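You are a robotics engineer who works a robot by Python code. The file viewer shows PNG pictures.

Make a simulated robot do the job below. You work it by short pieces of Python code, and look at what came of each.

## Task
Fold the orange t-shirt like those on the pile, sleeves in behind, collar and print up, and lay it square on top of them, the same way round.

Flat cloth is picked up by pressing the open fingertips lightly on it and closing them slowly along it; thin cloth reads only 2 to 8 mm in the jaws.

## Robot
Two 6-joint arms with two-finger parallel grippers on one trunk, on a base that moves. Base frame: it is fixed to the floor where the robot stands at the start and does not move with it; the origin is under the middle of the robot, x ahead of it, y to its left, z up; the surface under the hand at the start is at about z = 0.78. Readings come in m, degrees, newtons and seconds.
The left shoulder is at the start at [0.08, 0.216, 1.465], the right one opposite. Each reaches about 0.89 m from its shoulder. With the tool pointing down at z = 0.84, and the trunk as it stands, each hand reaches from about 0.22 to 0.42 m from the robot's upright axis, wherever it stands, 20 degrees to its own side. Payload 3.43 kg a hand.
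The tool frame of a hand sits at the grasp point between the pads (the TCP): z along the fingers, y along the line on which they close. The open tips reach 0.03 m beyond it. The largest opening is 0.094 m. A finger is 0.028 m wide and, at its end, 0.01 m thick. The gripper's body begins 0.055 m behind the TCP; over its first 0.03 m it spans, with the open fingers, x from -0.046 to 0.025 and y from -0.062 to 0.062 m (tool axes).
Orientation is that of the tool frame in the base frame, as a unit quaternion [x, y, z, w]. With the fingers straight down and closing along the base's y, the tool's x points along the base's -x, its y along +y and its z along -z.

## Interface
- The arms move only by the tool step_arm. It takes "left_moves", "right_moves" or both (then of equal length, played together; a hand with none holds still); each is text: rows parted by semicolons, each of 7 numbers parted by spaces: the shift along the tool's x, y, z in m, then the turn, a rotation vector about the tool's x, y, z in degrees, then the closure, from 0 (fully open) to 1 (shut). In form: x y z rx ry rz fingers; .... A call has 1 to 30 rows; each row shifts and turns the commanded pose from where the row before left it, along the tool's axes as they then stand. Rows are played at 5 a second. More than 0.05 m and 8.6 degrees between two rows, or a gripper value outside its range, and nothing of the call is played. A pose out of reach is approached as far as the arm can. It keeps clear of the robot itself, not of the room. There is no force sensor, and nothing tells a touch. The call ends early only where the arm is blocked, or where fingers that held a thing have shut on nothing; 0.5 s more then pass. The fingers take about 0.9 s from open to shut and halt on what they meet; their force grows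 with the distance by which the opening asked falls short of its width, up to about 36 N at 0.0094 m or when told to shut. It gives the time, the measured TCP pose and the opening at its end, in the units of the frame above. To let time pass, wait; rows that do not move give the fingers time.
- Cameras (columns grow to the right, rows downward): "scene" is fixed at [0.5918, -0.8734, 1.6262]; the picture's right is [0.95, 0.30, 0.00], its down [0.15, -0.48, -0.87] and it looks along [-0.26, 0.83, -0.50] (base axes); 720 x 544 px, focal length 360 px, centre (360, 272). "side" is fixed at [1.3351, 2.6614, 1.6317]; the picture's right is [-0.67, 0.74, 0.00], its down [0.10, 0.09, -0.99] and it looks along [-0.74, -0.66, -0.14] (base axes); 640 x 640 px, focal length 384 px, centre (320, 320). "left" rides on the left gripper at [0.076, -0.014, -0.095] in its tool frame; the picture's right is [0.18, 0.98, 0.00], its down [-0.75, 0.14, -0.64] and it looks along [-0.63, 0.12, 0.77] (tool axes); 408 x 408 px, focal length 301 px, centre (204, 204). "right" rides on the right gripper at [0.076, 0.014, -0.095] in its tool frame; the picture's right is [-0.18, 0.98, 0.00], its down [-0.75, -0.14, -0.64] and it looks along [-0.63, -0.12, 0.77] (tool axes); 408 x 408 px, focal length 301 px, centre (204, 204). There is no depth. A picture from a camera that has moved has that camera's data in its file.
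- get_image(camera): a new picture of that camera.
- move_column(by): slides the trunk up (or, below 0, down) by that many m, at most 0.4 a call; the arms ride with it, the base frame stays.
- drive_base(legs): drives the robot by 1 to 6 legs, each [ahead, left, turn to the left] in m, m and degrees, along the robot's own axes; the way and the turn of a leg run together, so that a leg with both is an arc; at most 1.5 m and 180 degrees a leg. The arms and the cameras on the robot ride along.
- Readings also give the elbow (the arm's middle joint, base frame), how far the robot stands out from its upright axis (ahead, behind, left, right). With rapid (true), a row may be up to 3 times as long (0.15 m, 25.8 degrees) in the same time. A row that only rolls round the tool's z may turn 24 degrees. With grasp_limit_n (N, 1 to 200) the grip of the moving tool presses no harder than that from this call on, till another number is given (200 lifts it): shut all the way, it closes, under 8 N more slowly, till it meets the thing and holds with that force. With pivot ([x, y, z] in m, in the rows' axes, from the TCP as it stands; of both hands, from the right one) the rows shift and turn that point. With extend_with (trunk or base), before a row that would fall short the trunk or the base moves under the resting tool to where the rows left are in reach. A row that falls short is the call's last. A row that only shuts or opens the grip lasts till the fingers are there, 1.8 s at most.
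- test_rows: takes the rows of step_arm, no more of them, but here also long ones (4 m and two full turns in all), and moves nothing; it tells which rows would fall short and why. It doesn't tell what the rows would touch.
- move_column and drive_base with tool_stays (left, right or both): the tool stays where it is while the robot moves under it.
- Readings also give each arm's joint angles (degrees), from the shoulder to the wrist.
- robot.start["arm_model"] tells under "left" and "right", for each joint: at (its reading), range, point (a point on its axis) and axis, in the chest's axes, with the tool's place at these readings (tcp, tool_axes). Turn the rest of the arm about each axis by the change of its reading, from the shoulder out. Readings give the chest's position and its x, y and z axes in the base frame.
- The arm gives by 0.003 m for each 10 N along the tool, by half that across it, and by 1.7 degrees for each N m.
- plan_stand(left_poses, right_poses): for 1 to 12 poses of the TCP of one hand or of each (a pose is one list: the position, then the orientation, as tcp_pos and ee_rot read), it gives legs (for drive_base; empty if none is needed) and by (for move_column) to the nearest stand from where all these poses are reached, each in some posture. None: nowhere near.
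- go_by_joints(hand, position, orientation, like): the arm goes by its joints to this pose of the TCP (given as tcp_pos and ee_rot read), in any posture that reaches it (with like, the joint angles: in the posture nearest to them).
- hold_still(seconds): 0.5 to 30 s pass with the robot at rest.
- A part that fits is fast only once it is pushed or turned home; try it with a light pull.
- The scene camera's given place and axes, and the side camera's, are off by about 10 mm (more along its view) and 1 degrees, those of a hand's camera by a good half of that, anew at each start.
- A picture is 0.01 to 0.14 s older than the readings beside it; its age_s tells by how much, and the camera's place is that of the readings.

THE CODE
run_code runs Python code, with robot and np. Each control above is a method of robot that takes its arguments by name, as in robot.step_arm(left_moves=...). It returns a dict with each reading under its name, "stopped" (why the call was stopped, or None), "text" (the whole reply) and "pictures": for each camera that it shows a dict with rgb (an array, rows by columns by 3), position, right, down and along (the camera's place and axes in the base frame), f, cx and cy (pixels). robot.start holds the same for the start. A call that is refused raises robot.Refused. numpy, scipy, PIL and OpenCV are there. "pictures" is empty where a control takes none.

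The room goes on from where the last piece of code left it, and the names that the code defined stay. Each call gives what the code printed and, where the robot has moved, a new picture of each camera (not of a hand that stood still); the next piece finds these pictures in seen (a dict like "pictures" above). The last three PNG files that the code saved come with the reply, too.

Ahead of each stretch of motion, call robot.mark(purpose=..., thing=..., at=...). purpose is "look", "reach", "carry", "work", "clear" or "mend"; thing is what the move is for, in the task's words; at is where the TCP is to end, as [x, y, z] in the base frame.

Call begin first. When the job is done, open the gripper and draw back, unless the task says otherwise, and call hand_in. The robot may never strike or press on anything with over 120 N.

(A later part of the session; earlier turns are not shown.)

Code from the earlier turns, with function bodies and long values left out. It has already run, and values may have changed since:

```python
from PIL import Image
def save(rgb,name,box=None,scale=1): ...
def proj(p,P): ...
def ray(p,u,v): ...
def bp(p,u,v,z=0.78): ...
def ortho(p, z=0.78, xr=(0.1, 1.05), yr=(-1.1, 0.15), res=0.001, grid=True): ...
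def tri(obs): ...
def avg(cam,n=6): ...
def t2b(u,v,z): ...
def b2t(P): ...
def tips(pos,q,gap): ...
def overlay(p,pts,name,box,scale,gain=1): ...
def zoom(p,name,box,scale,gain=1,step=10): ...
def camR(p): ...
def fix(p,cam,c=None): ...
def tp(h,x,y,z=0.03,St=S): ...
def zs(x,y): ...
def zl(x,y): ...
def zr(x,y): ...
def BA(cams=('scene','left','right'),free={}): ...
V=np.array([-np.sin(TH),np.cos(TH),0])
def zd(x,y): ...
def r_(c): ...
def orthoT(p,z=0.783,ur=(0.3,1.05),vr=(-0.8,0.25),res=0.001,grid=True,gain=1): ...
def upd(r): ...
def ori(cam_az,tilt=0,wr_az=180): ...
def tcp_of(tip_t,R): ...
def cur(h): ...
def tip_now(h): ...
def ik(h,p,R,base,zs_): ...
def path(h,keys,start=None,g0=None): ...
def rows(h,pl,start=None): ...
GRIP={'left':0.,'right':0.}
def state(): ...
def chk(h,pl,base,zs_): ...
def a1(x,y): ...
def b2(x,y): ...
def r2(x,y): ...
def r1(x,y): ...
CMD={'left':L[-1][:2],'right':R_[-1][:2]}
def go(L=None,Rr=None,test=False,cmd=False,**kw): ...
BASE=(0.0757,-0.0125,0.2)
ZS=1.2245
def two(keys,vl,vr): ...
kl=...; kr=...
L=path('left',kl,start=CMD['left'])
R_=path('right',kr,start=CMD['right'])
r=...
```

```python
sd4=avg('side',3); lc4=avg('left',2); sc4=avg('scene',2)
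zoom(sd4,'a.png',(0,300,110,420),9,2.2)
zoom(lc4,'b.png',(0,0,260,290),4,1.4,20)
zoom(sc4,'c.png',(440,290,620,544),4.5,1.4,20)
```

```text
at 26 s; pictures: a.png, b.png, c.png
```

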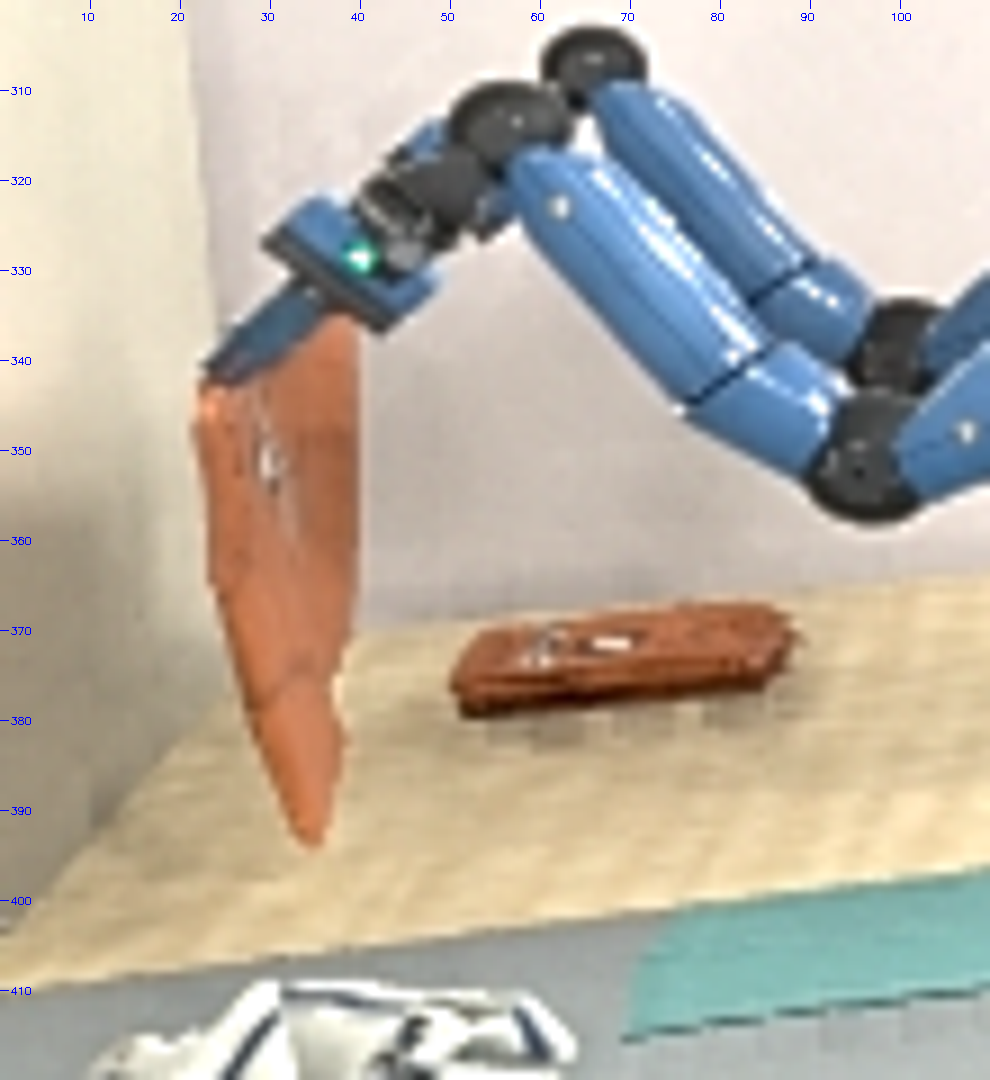

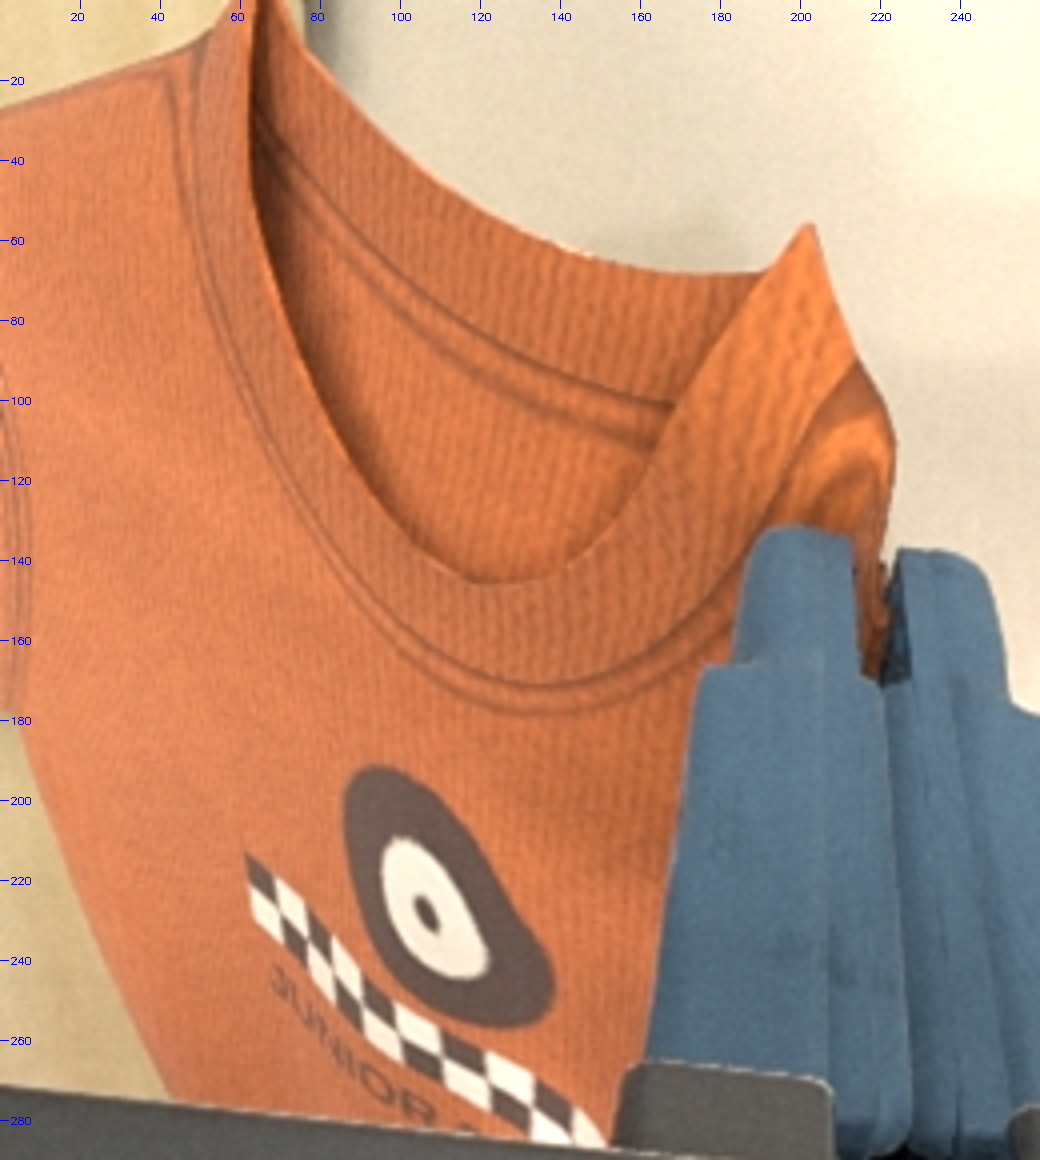

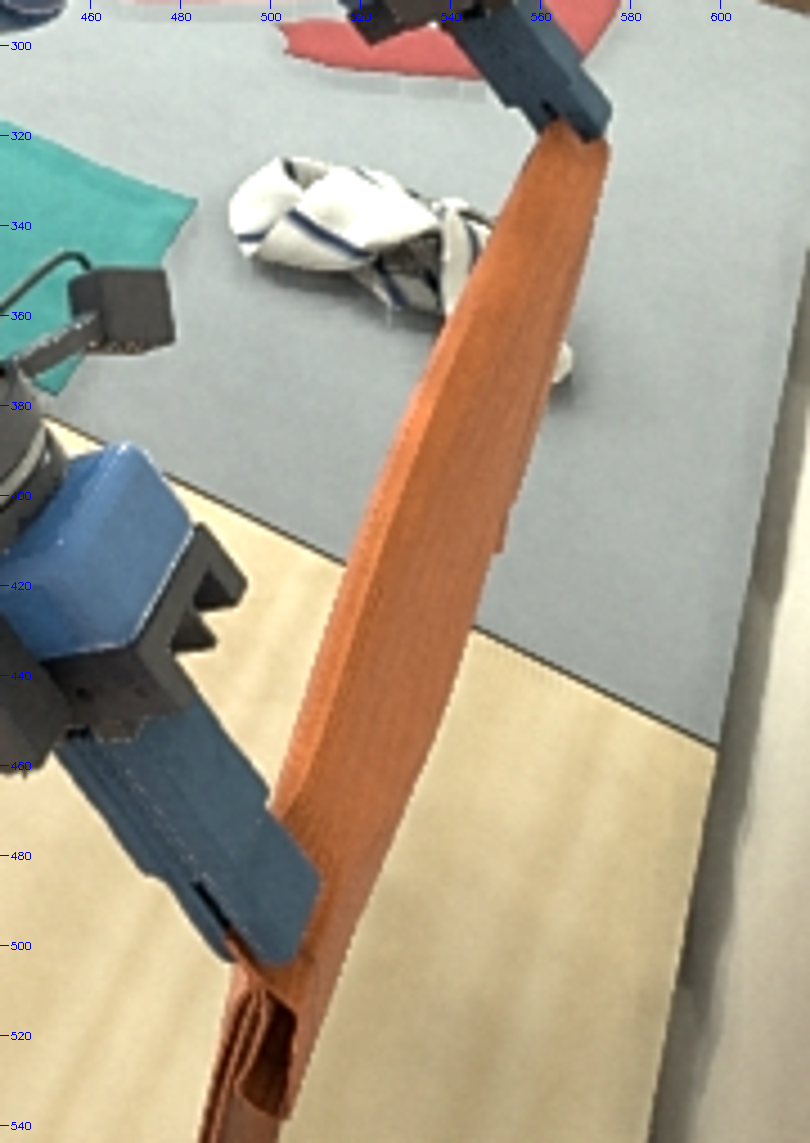

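```python
sc4=avg('scene',6); rc4=avg('right',3)
zoom(sc4,'a.png',(470,480,530,544),14,1.8,10)
zoom(rc4,'b.png',(0,0,260,220),4.5,1.4,20)
sdf4=fix(sd4,'side')
r_=ray(sdf4,34.5,394.2); t=(0.04-sdf4['position']@V)/(r_@V); print('sleeve tip',b2t(sdf4['position']+t*r_))
```

```text
sleeve tip [0.8527 0.04   0.8149]
at 26 s; pictures: a.png, b.png
```

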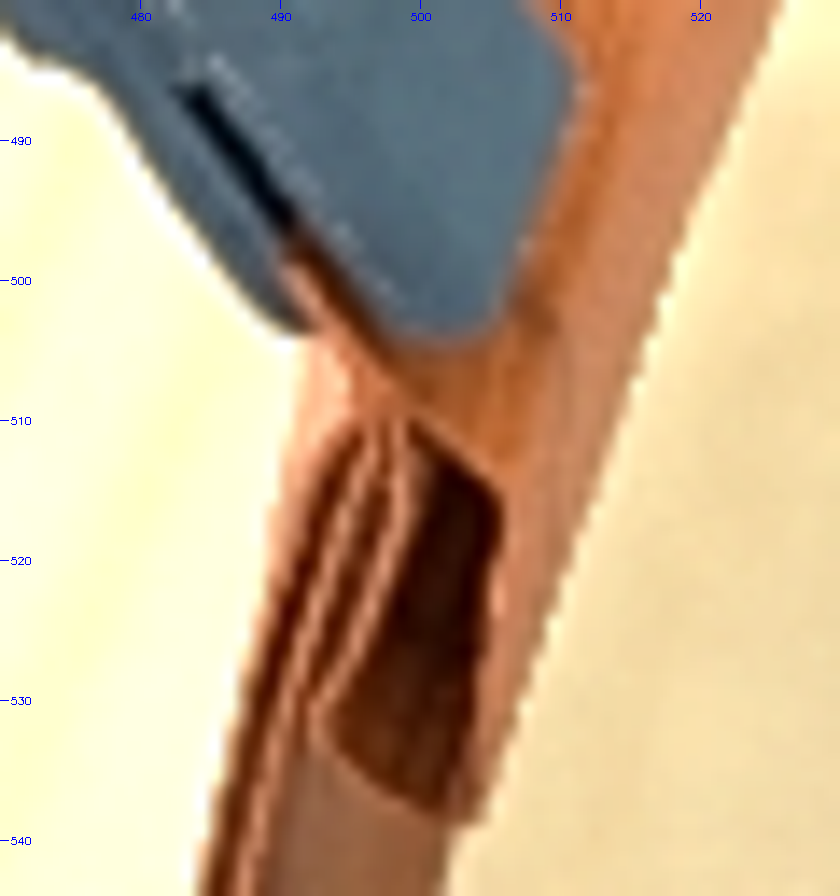

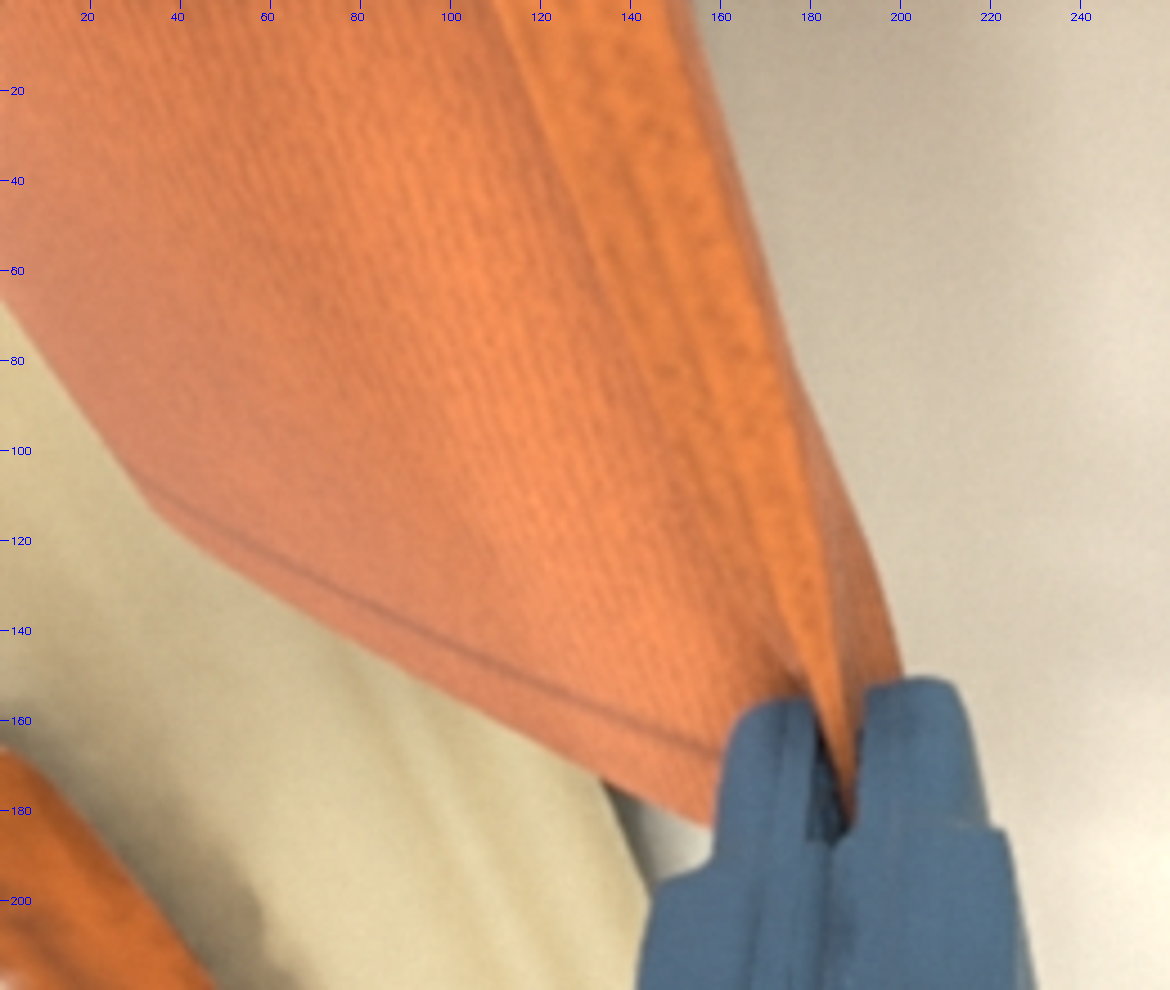

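```python
kl,kr=two([(3,0.845,0.025,1.142,48,1),(4,0.78,0.025,1.105,48,1),(8,0.62,0.025,0.95,45,1),(6,0.495,0.025,0.828,40,1),(4,0.458,0.025,0.802,38,1)],0.097,-0.343)
L=path('left',kl,start=CMD['left']); R_=path('right',kr,start=CMD['right'])
chk('left',L,BASE,ZS);chk('right',R_,BASE,ZS)
print(ik('right',*R_[-1][:2],BASE,ZS))
r=go(L,R_,test=True,cmd=True)
if 'short' not in r['text']:
    robot.mark(purpose='work',thing='orange t-shirt',at=list(R_[-1][0]))
    r=go(L,R_,cmd=True)
```

```text
left D 0.297 0.545 wp max 101 elbow zmin 0.86
right D 0.298 0.545 wp max 101 elbow zmin 0.86
{'D': np.float64(0.298), 'fore': 19, 'wp': 76, 'E': array([ 0.052, -0.168,  0.881]), 'W': array([ 0.313, -0.318,  0.987])}
left 25 rows, max step 0.0329 m 0.8 deg
right 25 rows, max step 0.0329 m 0.8 deg
right hand would fall short: row 22, 23, 24, 25 (row 22: the arm would meet the robot's body; short by 0.005 m and 0.0 degrees; no clear posture reaches the last pose from here; it does with the base 0.0 m ahead and 0.1 to the left; it does with the tool turned by [5.0, 14.0, 0.0] degrees about the base axes; with extend_with the robot looks for a place from which the rows are in reach)
at 26 s; pictures: scene, side
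```

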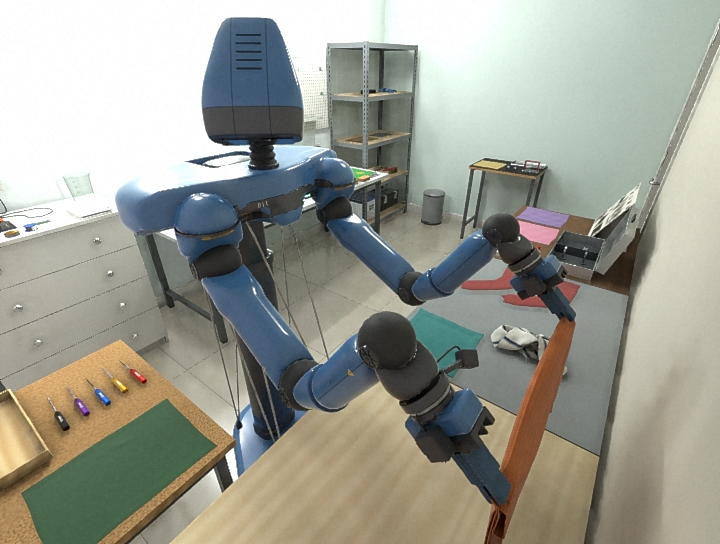

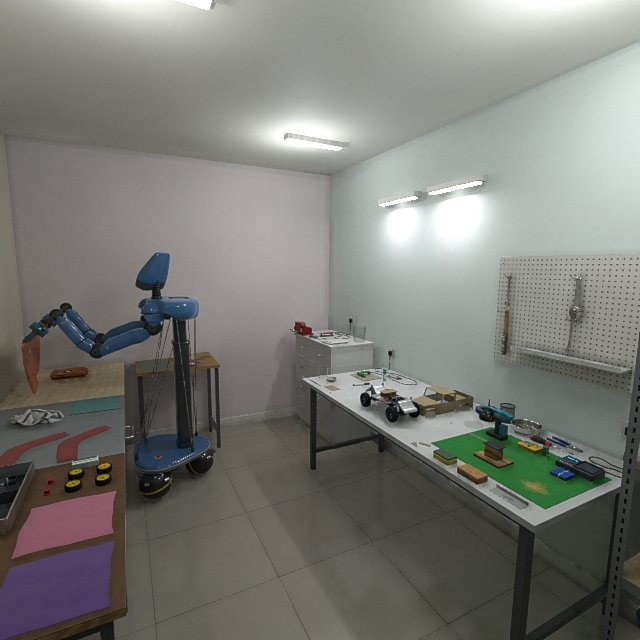

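```python
import io,contextlib
def tst(L=None,Rr=None,cmd=True):
    with contextlib.redirect_stdout(io.StringIO()):
        r=go(L,Rr,test=True,cmd=cmd)
    return r['text']
for ue,te,az in[(0.465,30,180),(0.465,35,165),(0.465,35,170),(0.475,30,170)]:
    kl,kr=two([(3,0.845,0.025,1.142,48,1),(4,0.78,0.025,1.105,48,1),(8,0.62,0.025,0.95,44,1),(6,ue+0.037,0.025,0.828,te+3,1),(4,ue,0.025,0.80,te,1),(3,ue-0.025,0.025,0.845,te,1)],0.097,-0.343)
    for i,t in((3,te+3),(4,te),(5,te)): kr[i]=(kr[i][0],kr[i][1],ori(90,t,az),1)
    L=path('left',kl,start=CMD['left']); R_=path('right',kr,start=CMD['right'])
    print(ue,te,az,ik('right',*R_[-4][:2],BASE,ZS),tst(L,R_)[:200])
```

```text
0.465 30 180 {'D': np.float64(0.306), 'fore': 25, 'wp': 87, 'E': array([ 0.085, -0.194,  0.869]), 'W': array([ 0.348, -0.318,  1.004])} left hand would fall short: row 28 (row 28: joint 3 at its end (1 is at the shoulder); short by 0.012 m and 0.0 degrees; the last pose is in reach with the trunk moved by 0.05 m; with extend_with the 
0.465 35 165 {'D': np.float64(0.298), 'fore': 21, 'wp': 76, 'E': array([ 0.05 , -0.195,  0.878]), 'W': array([ 0.335, -0.283,  0.993])} left hand would fall short: row 28 (row 28: joint 3 at its end (1 is at the shoulder); short by 0.015 m and 0.0 degrees; the last pose is in reach with the trunk moved by 0.05 m; with extend_with the 
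0.465 35 170 {'D': np.float64(0.299), 'fore': 21, 'wp': 77, 'E': array([ 0.053, -0.189,  0.877]), 'W': array([ 0.332, -0.295,  0.993])} left hand would fall short: row 28 (row 28: joint 3 at its end (1 is at the shoulder); short by 0.015 m and 0.0 degrees; the last pose is in reach with the trunk moved by 0.05 m; with extend_with the 
0.475 30 170 {'D': np.float64(0.308), 'fore': 25, 'wp': 85, 'E': array([ 0.085, -0.203,  0.868]), 'W': array([ 0.359, -0.298,  1.004])} left hand would fall short: row 28 (row 28: joint 3 at its end (1 is at the shoulder); short by 0.004 m and 0.0 degrees; the last pose is in reach with the trunk moved by 0.05 m; with extend_with the
at 26 s; pictures: scene, side
```

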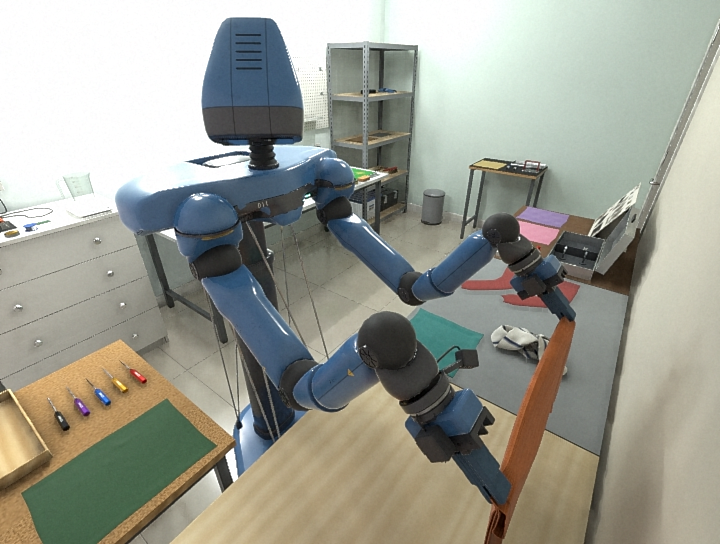

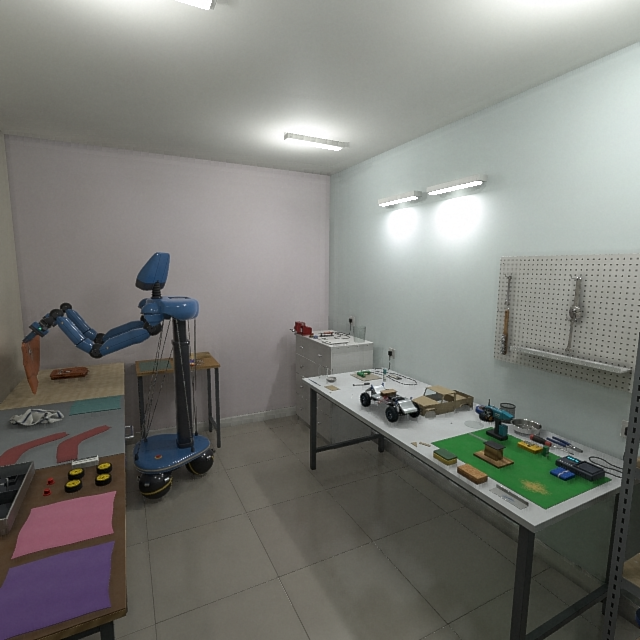

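```python
ue,te,az=0.475,33,175
kl,kr=two([(3,0.848,0.025,1.142,48,1),(4,0.785,0.025,1.105,48,1),(8,0.63,0.025,0.95,44,1),(6,ue+0.035,0.025,0.828,te+3,1),(4,ue,0.025,0.80,te,1)],0.097,-0.343)
for i,t in((3,te+3),(4,te)): kr[i]=(kr[i][0],kr[i][1],ori(90,t,az),1)
L=path('left',kl,start=CMD['left']); R_=path('right',kr,start=CMD['right'])
t_=tst(L,R_); print(t_)
if 'short' not in t_:
    robot.mark(purpose='work',thing='orange t-shirt',at=list(R_[-1][0]))
    r=go(L,R_,cmd=True)
```

```text
every row is in reach
left 25 rows, max step 0.0319 m 1.3 deg
right 25 rows, max step 0.0319 m 1.4 deg
left tip [0.4745 0.1223 0.7998] z [ 0.54 -0.   -0.84] x [-0.  1. -0.] gap 0.0036 [-23.3, -18.6, 0.0, 138.9, -12.2, -89.5, -70.1] elbow [0.077 0.237 0.869]
right tip [ 0.4742 -0.317   0.7994] z [ 0.55 -0.05 -0.84] x [ 0.02  1.   -0.05] gap 0.0033 [22.6, -19.5, 0.0, 139.2, 9.2, -87.7, 70.2] elbow [ 0.074 -0.193  0.871]
base [ 0.0757 -0.0125] 0.1999999999999993 chest [0.0639, -0.0357, 1.2244] out [0.41, 0.41, 0.36, 0.37] stopped None t 31.5
at 32 s; pictures: scene, right, left, side
```

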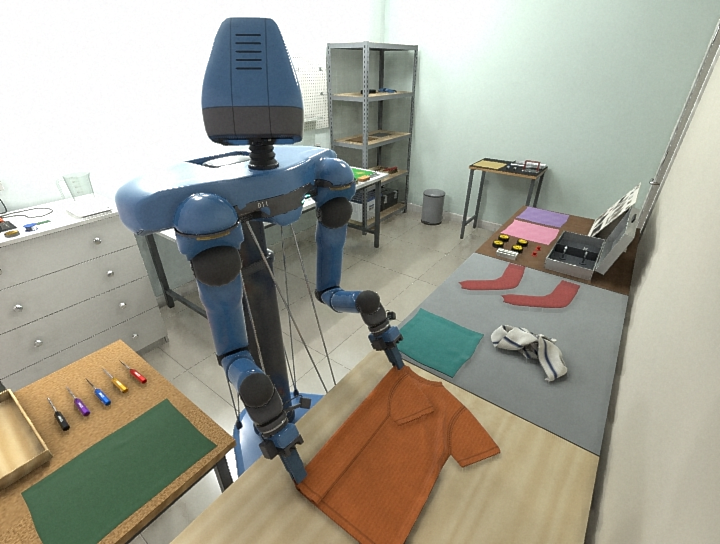

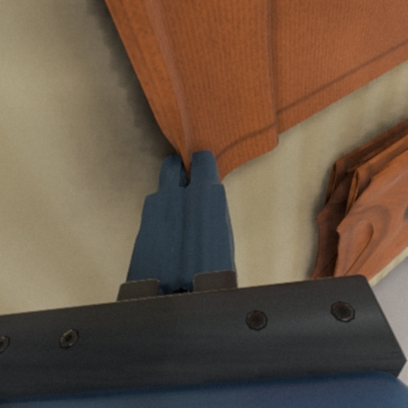

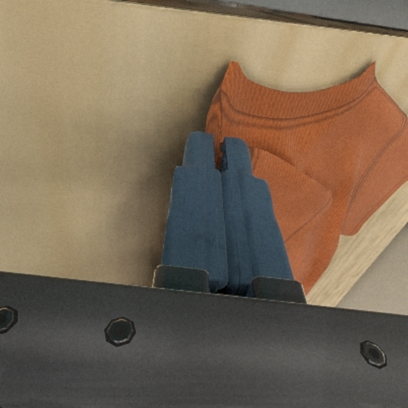

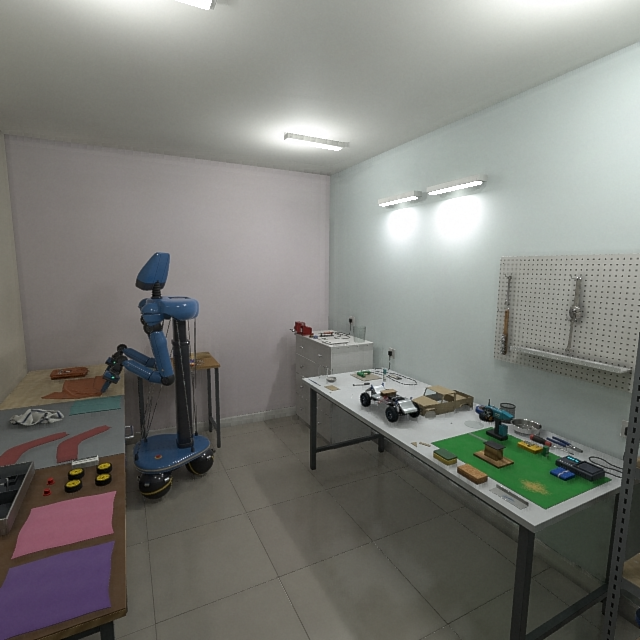

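```python
sc5=avg('scene',4)
Image.fromarray(orthoT(fix(sc5,'scene'),z=0.783,ur=(0.35,0.92),vr=(-0.45,0.25),res=0.0006,gain=1.3)).save('a.png')
```

```text
at 32 s; pictures: a.png
```

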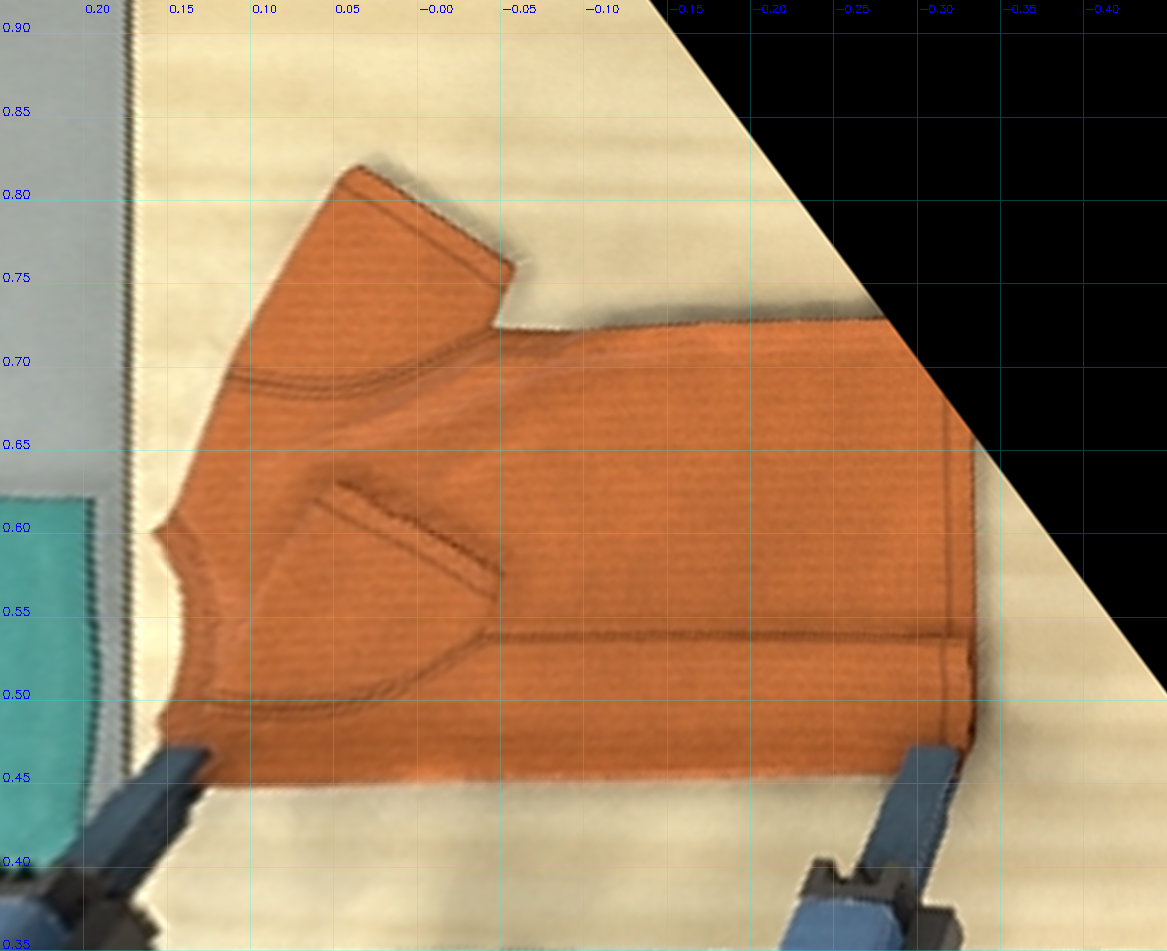

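```python
kl=[(4,(0.445,0.122,0.797),ori(90,23),1),(3,(0.442,0.122,0.799),ori(90,22),0.66),(2,(0.440,0.122,0.808),ori(90,22),0.62),(3,(0.445,0.120,0.85),ori(90,22),0.62)]
kr=[(4,(0.443,-0.318,0.797),ori(90,23,172),1),(3,(0.440,-0.318,0.799),ori(90,22,172),0.66),(2,(0.438,-0.318,0.808),ori(90,22,172),0.62),(3,(0.445,-0.318,0.85),ori(90,24,172),0.62)]
kl[3]=(3,(0.448,0.120,0.845),ori(90,26),0.62); kr[3]=(3,(0.448,-0.318,0.845),ori(90,26,172),0.62)
L=path('left',kl,start=CMD['left']); R_=path('right',kr,start=CMD['right'])
chk('left',L,BASE,ZS);chk('right',R_,BASE,ZS)
t_=tst(L,R_); print(t_)
if 'short' not in t_:
    robot.mark(purpose='work',thing='orange t-shirt',at=list(R_[3][0]))
    r=go(L[:4],R_[:4],cmd=True)
    robot.mark(purpose='clear',thing='orange t-shirt',at=list(R_[-1][0]))
    r=go(L[4:],R_[4:],cmd=True)
    sc6=avg('scene',4)
    Image.fromarray(orthoT(fix(sc6,'scene'),z=0.783,ur=(0.35,0.92),vr=(-0.45,0.25),res=0.0006,gain=1.3)).save('a.png')
```

```text
left D 0.267 0.304 wp max 103 elbow zmin 0.863
right D 0.265 0.303 wp max 102 elbow zmin 0.864
every row is in reach
left 4 rows, max step 0.0096 m 2.5 deg
right 4 rows, max step 0.0103 m 2.5 deg
left tip [0.4439 0.1219 0.797 ] z [ 0.39  0.   -0.92] x [-0.  1.  0.] gap 0.0036 [-23.1, -16.2, 0.0, 140.3, -9.1, -102.8, -70.9] elbow [0.091 0.231 0.866]
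right tip [ 0.4423 -0.317   0.796 ] z [ 0.39 -0.05 -0.92] x [ 0.02  1.   -0.05] gap 0.0033 [21.9, -17.2, 0.0, 140.9, 5.4, -101.2, 70.9] elbow [ 0.087 -0.199  0.867]
base [ 0.0757 -0.0125] 0.1999999999999993 chest [0.0641, -0.0358, 1.2244] out [0.38, 0.41, 0.36, 0.37] stopped None t 33.0
left 8 rows, max step 0.0159 m 1.3 deg
right 8 rows, max step 0.0161 m 1.3 deg
left tip [0.447  0.1199 0.8449] z [ 0.44  0.   -0.9 ] x [-0.  1.  0.] gap 0.036 [-24.4, -12.7, 0.0, 146.6, -11.2, -109.6, -71.8] elbow [0.112 0.224 0.863]
right tip [ 0.4486 -0.3177  0.8433] z [ 0.43 -0.06 -0.9 ] x [ 0.01  1.   -0.06] gap 0.0342 [22.2, -13.4, 0.0, 146.8, 6.4, -108.0, 71.4] elbow [ 0.109 -0.208  0.863]
base [ 0.0757 -0.0125] 0.1999999999999993 chest [0.0639, -0.0357, 1.2244] out [0.4, 0.41, 0.36, 0.37] stopped None t 35.2
at 35 s; pictures: scene, right, left, side, a.png
```

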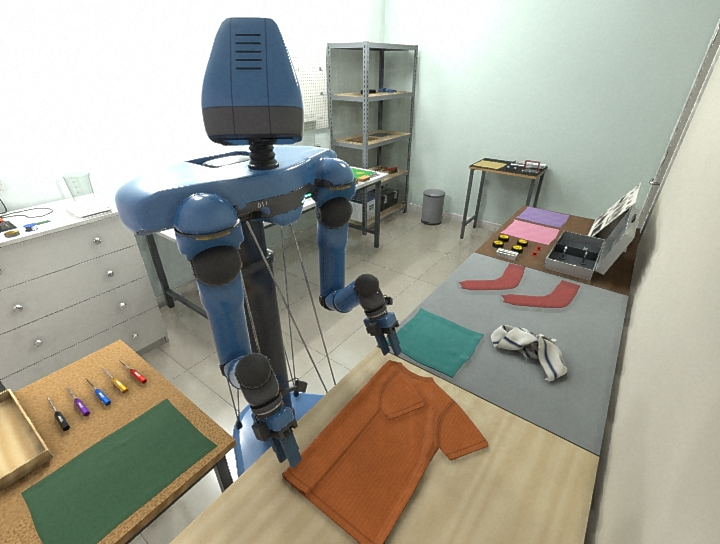

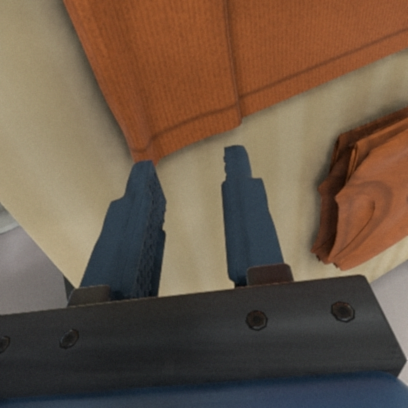

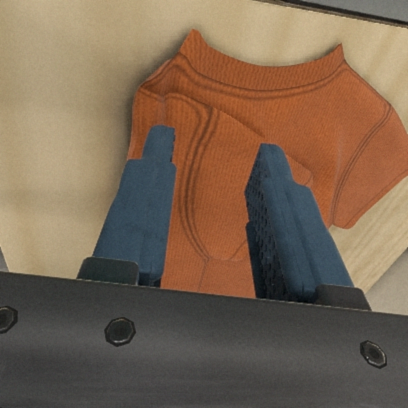

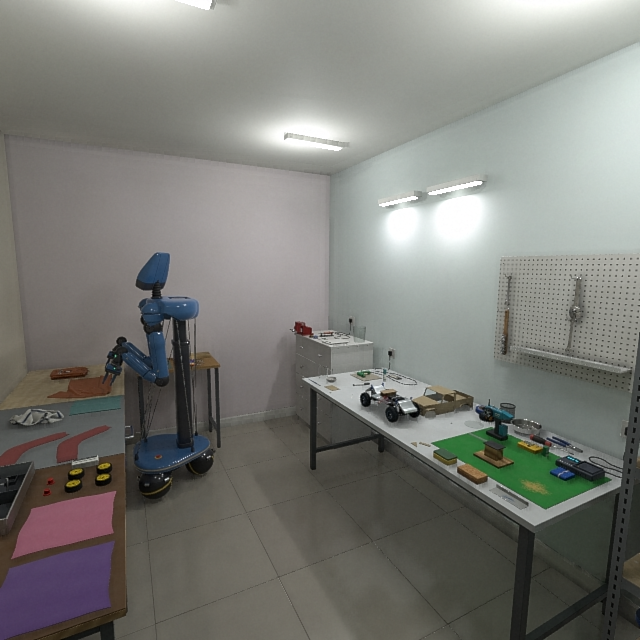

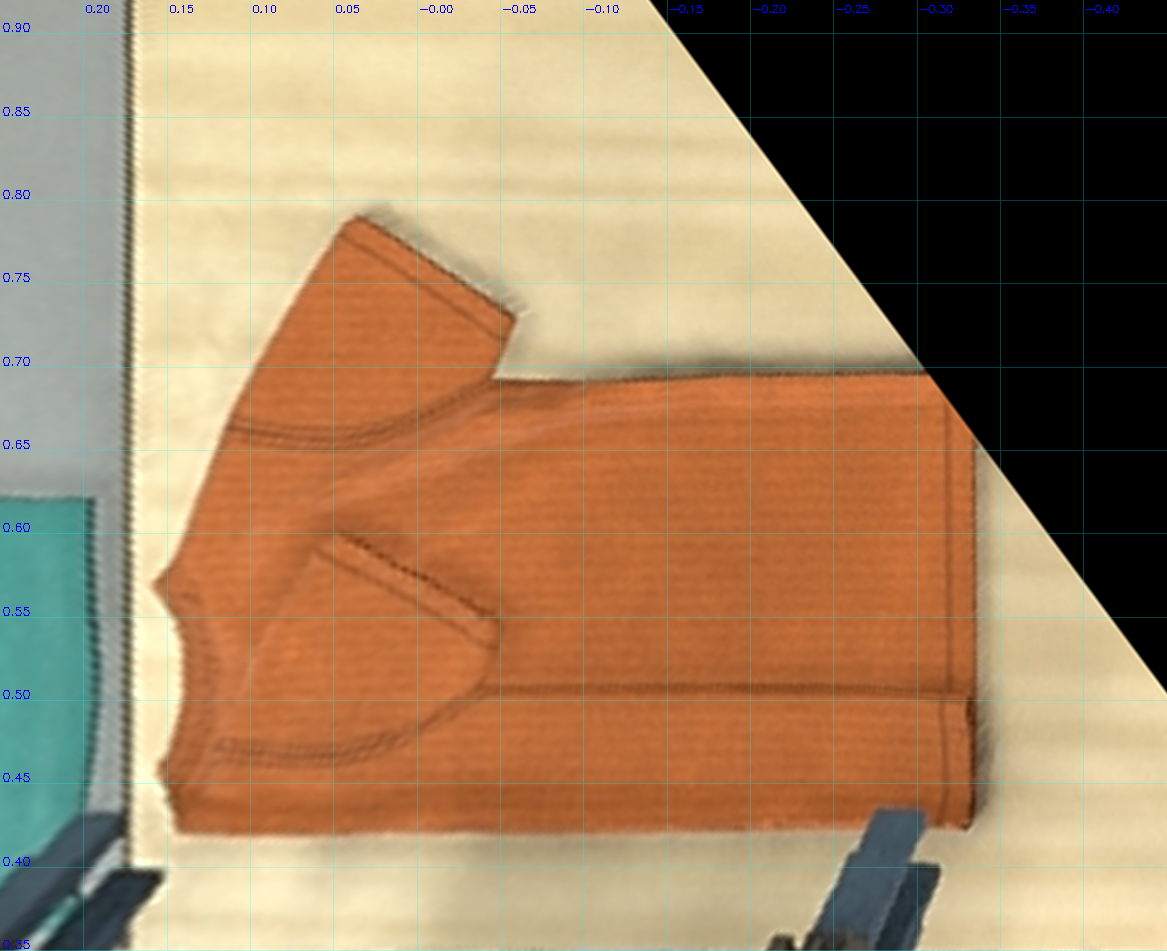

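```python
kl=[(5,(0.60,0.075,0.848),ori(75,20),0.62),(5,(0.735,0.034,0.812),ori(57.5,3),0.62),(3,(0.7555,0.0285,0.789),ori(57.5),0.62),(3,(0.7555,0.0285,0.7795),ori(57.5),0.62)]
kr=[(5,(0.56,-0.317,0.845),ori(90,20),0.62),(5,(0.658,-0.316,0.812),ori(90,4),0.62),(3,(0.672,-0.316,0.789),ori(90),0.62),(3,(0.672,-0.316,0.779),ori(90),0.62)]
L=path('left',kl,start=CMD['left']); R_=path('right',kr,start=CMD['right'])
chk('left',L,BASE,ZS);chk('right',R_,BASE,ZS)
t_=tst(L,R_); print(t_)
if 'short' not in t_:
    robot.mark(purpose='reach',thing='orange t-shirt, far sleeve and hem corner',at=list(L[-1][0]))
    r=go(L,R_,cmd=True)
```

```text
left D 0.295 0.66 wp max 107 elbow zmin 0.86
right D 0.285 0.564 wp max 110 elbow zmin 0.86
right hand would fall short: row 6 (row 6: joint 5 at its end (1 is at the shoulder); short by 0.009 m and 1.0 degrees; another posture of the arm reaches the last pose; with extend_with the robot looks for a place from which the rows are in reach)
at 35 s; pictures: scene, side
```

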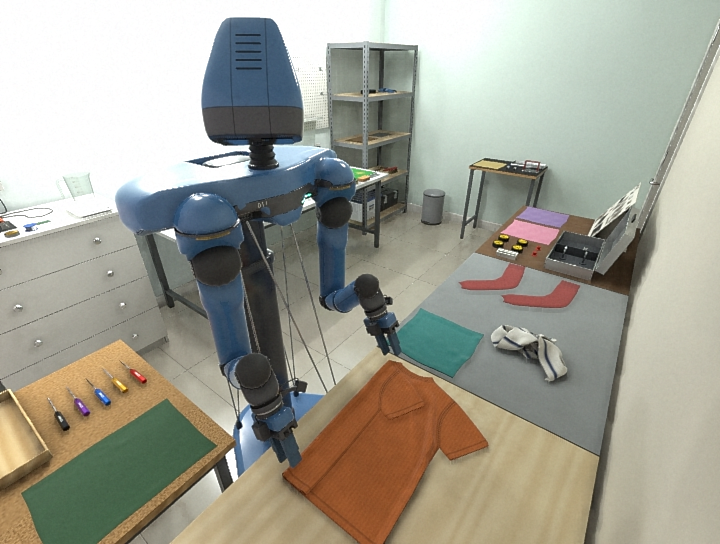

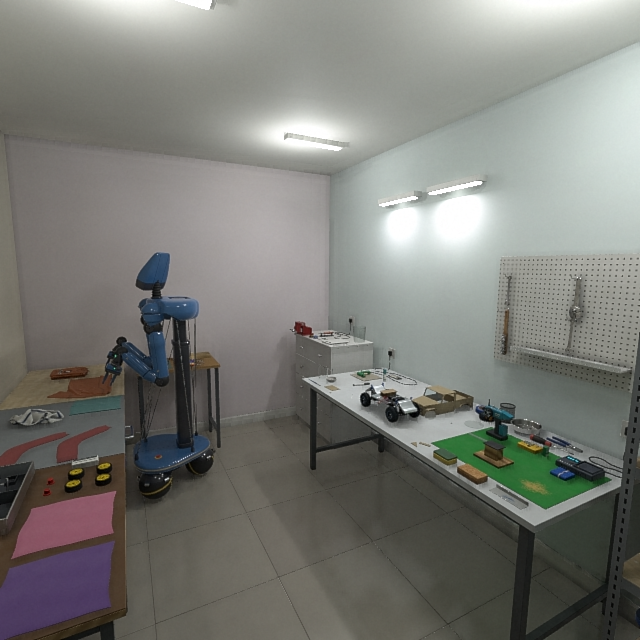

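```python
kl=[(5,(0.60,0.075,0.845),ori(75,22),0.62),(5,(0.735,0.034,0.812),ori(57.5,3),0.62),(3,(0.7555,0.0285,0.789),ori(57.5),0.62),(3,(0.7555,0.0285,0.7795),ori(57.5),0.62)]
kr=[(5,(0.56,-0.317,0.838),ori(90,25),0.62),(5,(0.658,-0.316,0.808),ori(90,8),0.62),(3,(0.672,-0.316,0.789),ori(90),0.62),(3,(0.672,-0.316,0.779),ori(90),0.62)]
L=path('left',kl,start=CMD['left']); R_=path('right',kr,start=CMD['right'])
t_=tst(L,R_); print(t_)
if 'short' not in t_:
    robot.mark(purpose='reach',thing='orange t-shirt, far sleeve and hem corner',at=list(L[-1][0]))
    r=go(L,R_,cmd=True)
```

```text
every row is in reach
left 16 rows, max step 0.0361 m 5.2 deg
right 16 rows, max step 0.0259 m 3.4 deg
left tip [0.7554 0.0292 0.7825] z [ 0.  0. -1.] x [0.54 0.84 0.  ] gap 0.036 [-16.6, 52.4, 0.0, 41.4, -0.1, -93.6, -106.3] elbow [0.449 0.119 1.033]
right tip [ 0.6719 -0.3158  0.7818] z [ 0. -0. -1.] x [ 0.  1. -0.] gap 0.0339 [10.1, 31.0, 0.0, 80.8, 0.0, -111.7, 80.3] elbow [ 0.368 -0.263  0.933]
base [ 0.0757 -0.0125] 0.1999999999999993 chest [0.0629, -0.035, 1.2245] out [0.74, 0.41, 0.36, 0.37] stopped None t 38.9
at 39 s; pictures: scene, right, left, side
```

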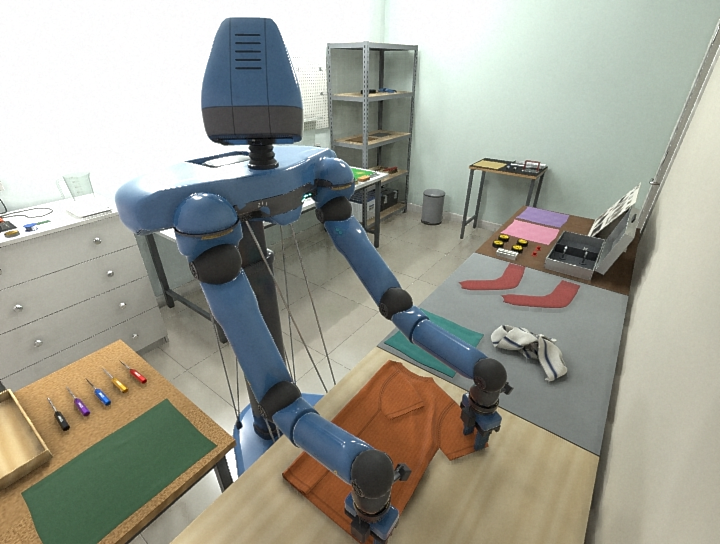

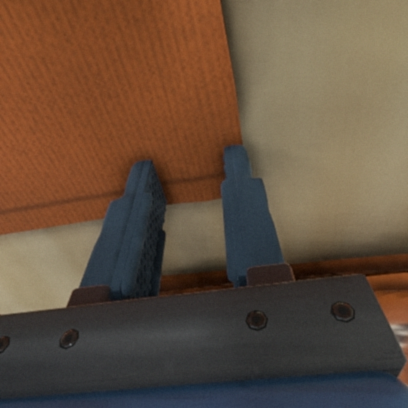

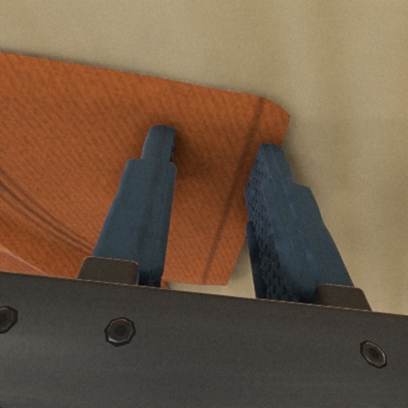

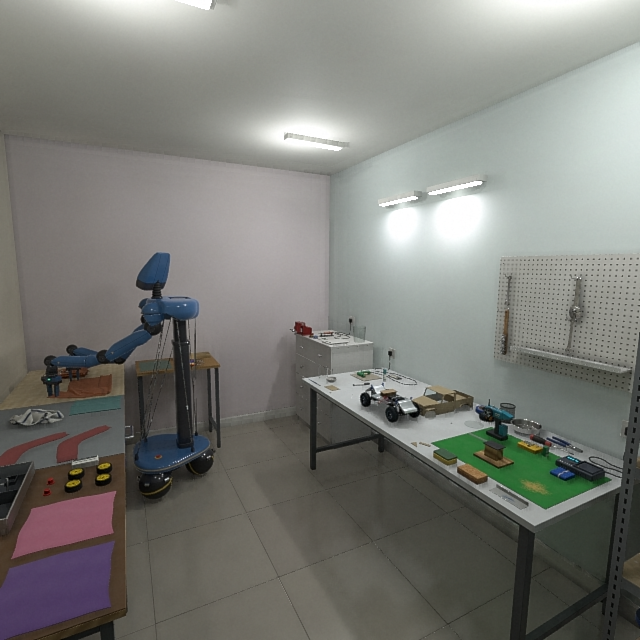

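```python
n_=np.array([0.843,-0.538,0])
pl=np.array([0.7555,0.0285,0.780])-0.012*n_
L=path('left',[(8,pl,ori(57.5),1.0),(2,pl+[0,0,0.001],ori(57.5),1.0)],start=CMD['left'])
R_=path('right',[(8,(0.660,-0.316,0.7795),ori(90),1.0),(2,(0.660,-0.316,0.7805),ori(90),1.0)],start=CMD['right'])
t_=tst(L,R_); print(t_)
robot.mark(purpose='reach',thing='orange t-shirt, far sleeve and hem corner',at=list(L[-1][0]))
r=go(L,R_,cmd=True)
sc7=avg('scene',3)
Image.fromarray(orthoT(fix(sc7,'scene'),z=0.783,ur=(0.35,0.92),vr=(-0.45,0.25),res=0.0006,gain=1.3)).save('a.png')
```

```text
every row is in reach
left 10 rows, max step 0.0026 m 0.0 deg
right 10 rows, max step 0.0026 m 0.0 deg
left tip [0.7451 0.0356 0.7828] z [ 0. -0. -1.] x [ 0.53  0.85 -0.  ] gap 0.0054 [-16.2, 49.0, 0.0, 48.3, 0.1, -97.2, -106.4] elbow [0.438 0.123 1.014]
right tip [ 0.6605 -0.3157  0.7821] z [ 0.01 -0.   -1.  ] x [ 0.  1. -0.] gap 0.0027 [10.3, 28.8, 0.0, 84.5, 0.1, -112.9, 80.1] elbow [ 0.357 -0.262  0.925]
base [ 0.0757 -0.0125] 0.1999999999999993 chest [0.0637, -0.0353, 1.2243] out [0.73, 0.41, 0.36, 0.37] stopped None t 46.3
at 46 s; pictures: scene, right, left, side, a.png
```

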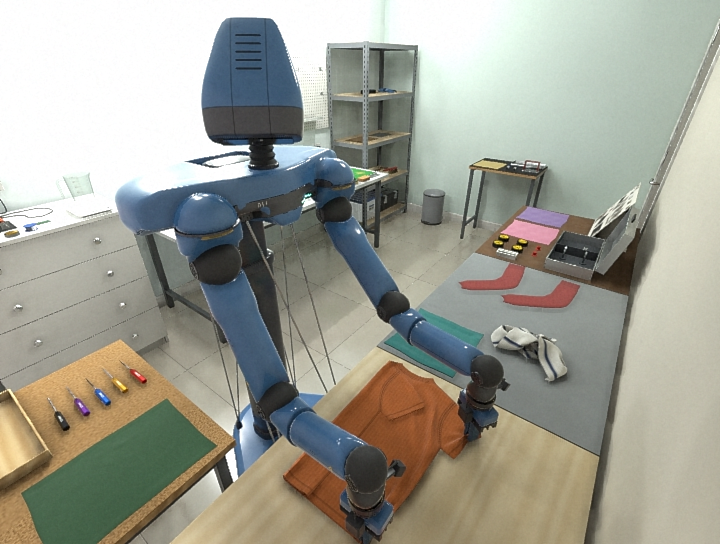

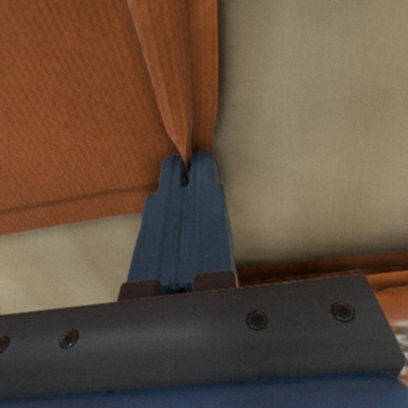

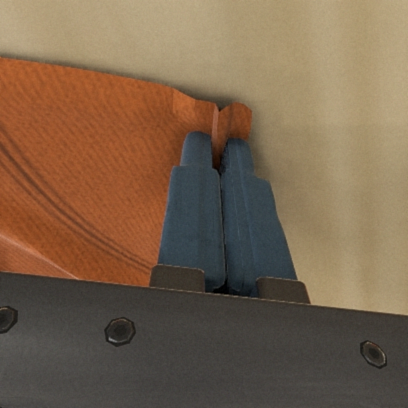

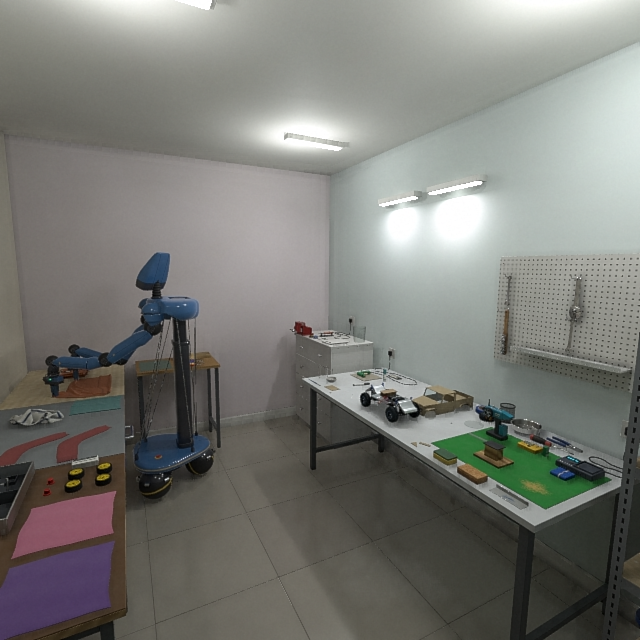

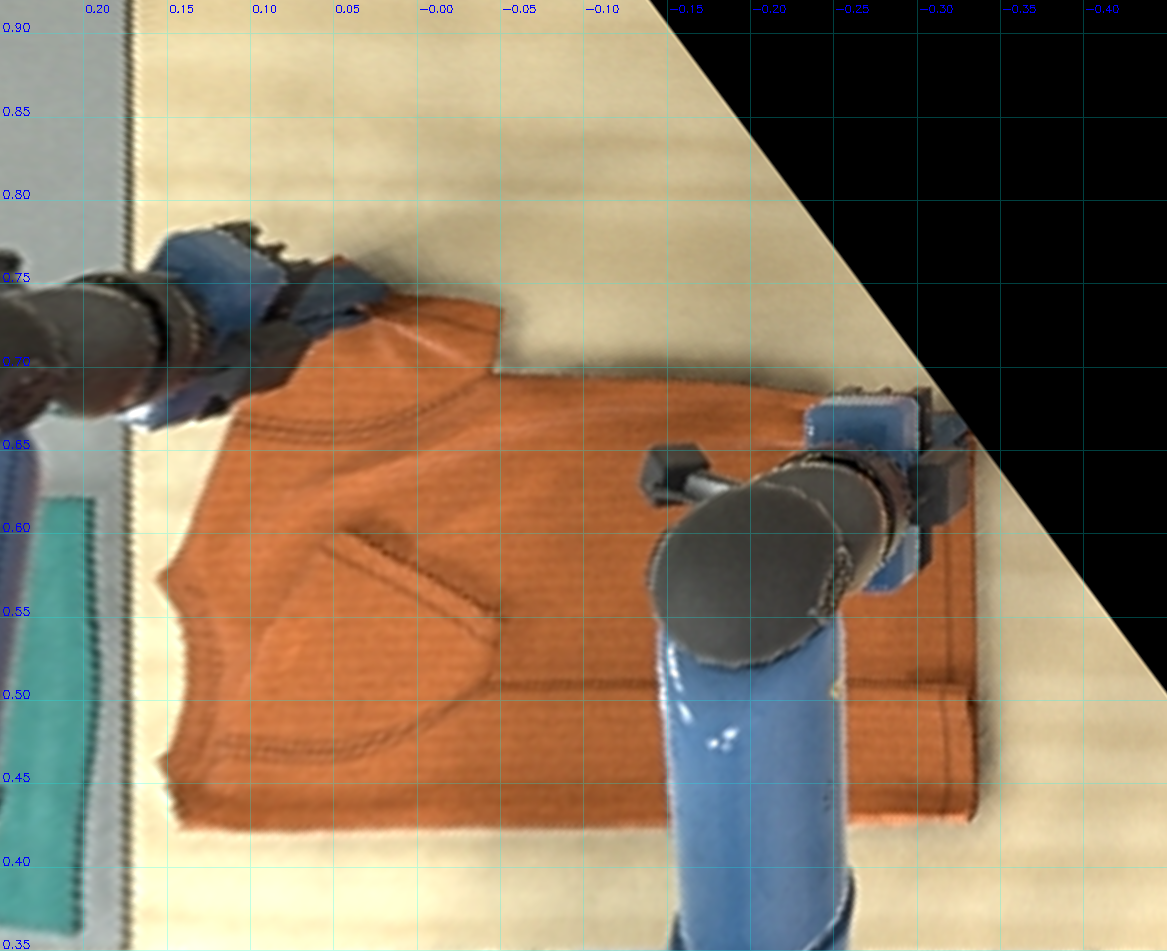

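```python
kl=[];kr=[]
for i,f in enumerate([0.12,0.3,0.5,0.7,0.87,1.0]):
    th=np.pi*f
    kl.append((3,(0.626+0.119*np.cos(th),0.036,0.783+0.104*np.sin(th)+0.024*f),ori(57.5+65*f,min(36,50*f),180+30*f),1))
    kr.append((3,(0.6275+0.0325*np.cos(th),-0.316,0.783+0.030*np.sin(th)+0.017*f),ori(90,min(38,60*f)),1))
L=path('left',kl,start=CMD['left']); R_=path('right',kr,start=CMD['right'])
chk('left',L,BASE,ZS);chk('right',R_,BASE,ZS)
t_=tst(L,R_); print(t_)
if 'short' not in t_:
    robot.mark(purpose='work',thing='orange t-shirt, second side',at=list(L[-1][0]))
    r=go(L,R_,cmd=True)
    sc8=avg('scene',3)
    Image.fromarray(orthoT(fix(sc8,'scene'),z=0.786,ur=(0.35,0.80),vr=(-0.42,0.22),res=0.0005,gain=1.3)).save('a.png')
```

```text
left D 0.375 0.636 wp max 110 elbow zmin 0.863
right D 0.385 0.541 wp max 106 elbow zmin 0.86
left hand would fall short: row 9 (row 9: joint 5 at its end (1 is at the shoulder); short by 0.01 m and 2.0 degrees; another posture of the arm reaches the last pose; with extend_with the robot looks for a place from which the rows are in reach)
at 46 s; pictures: scene, side
```

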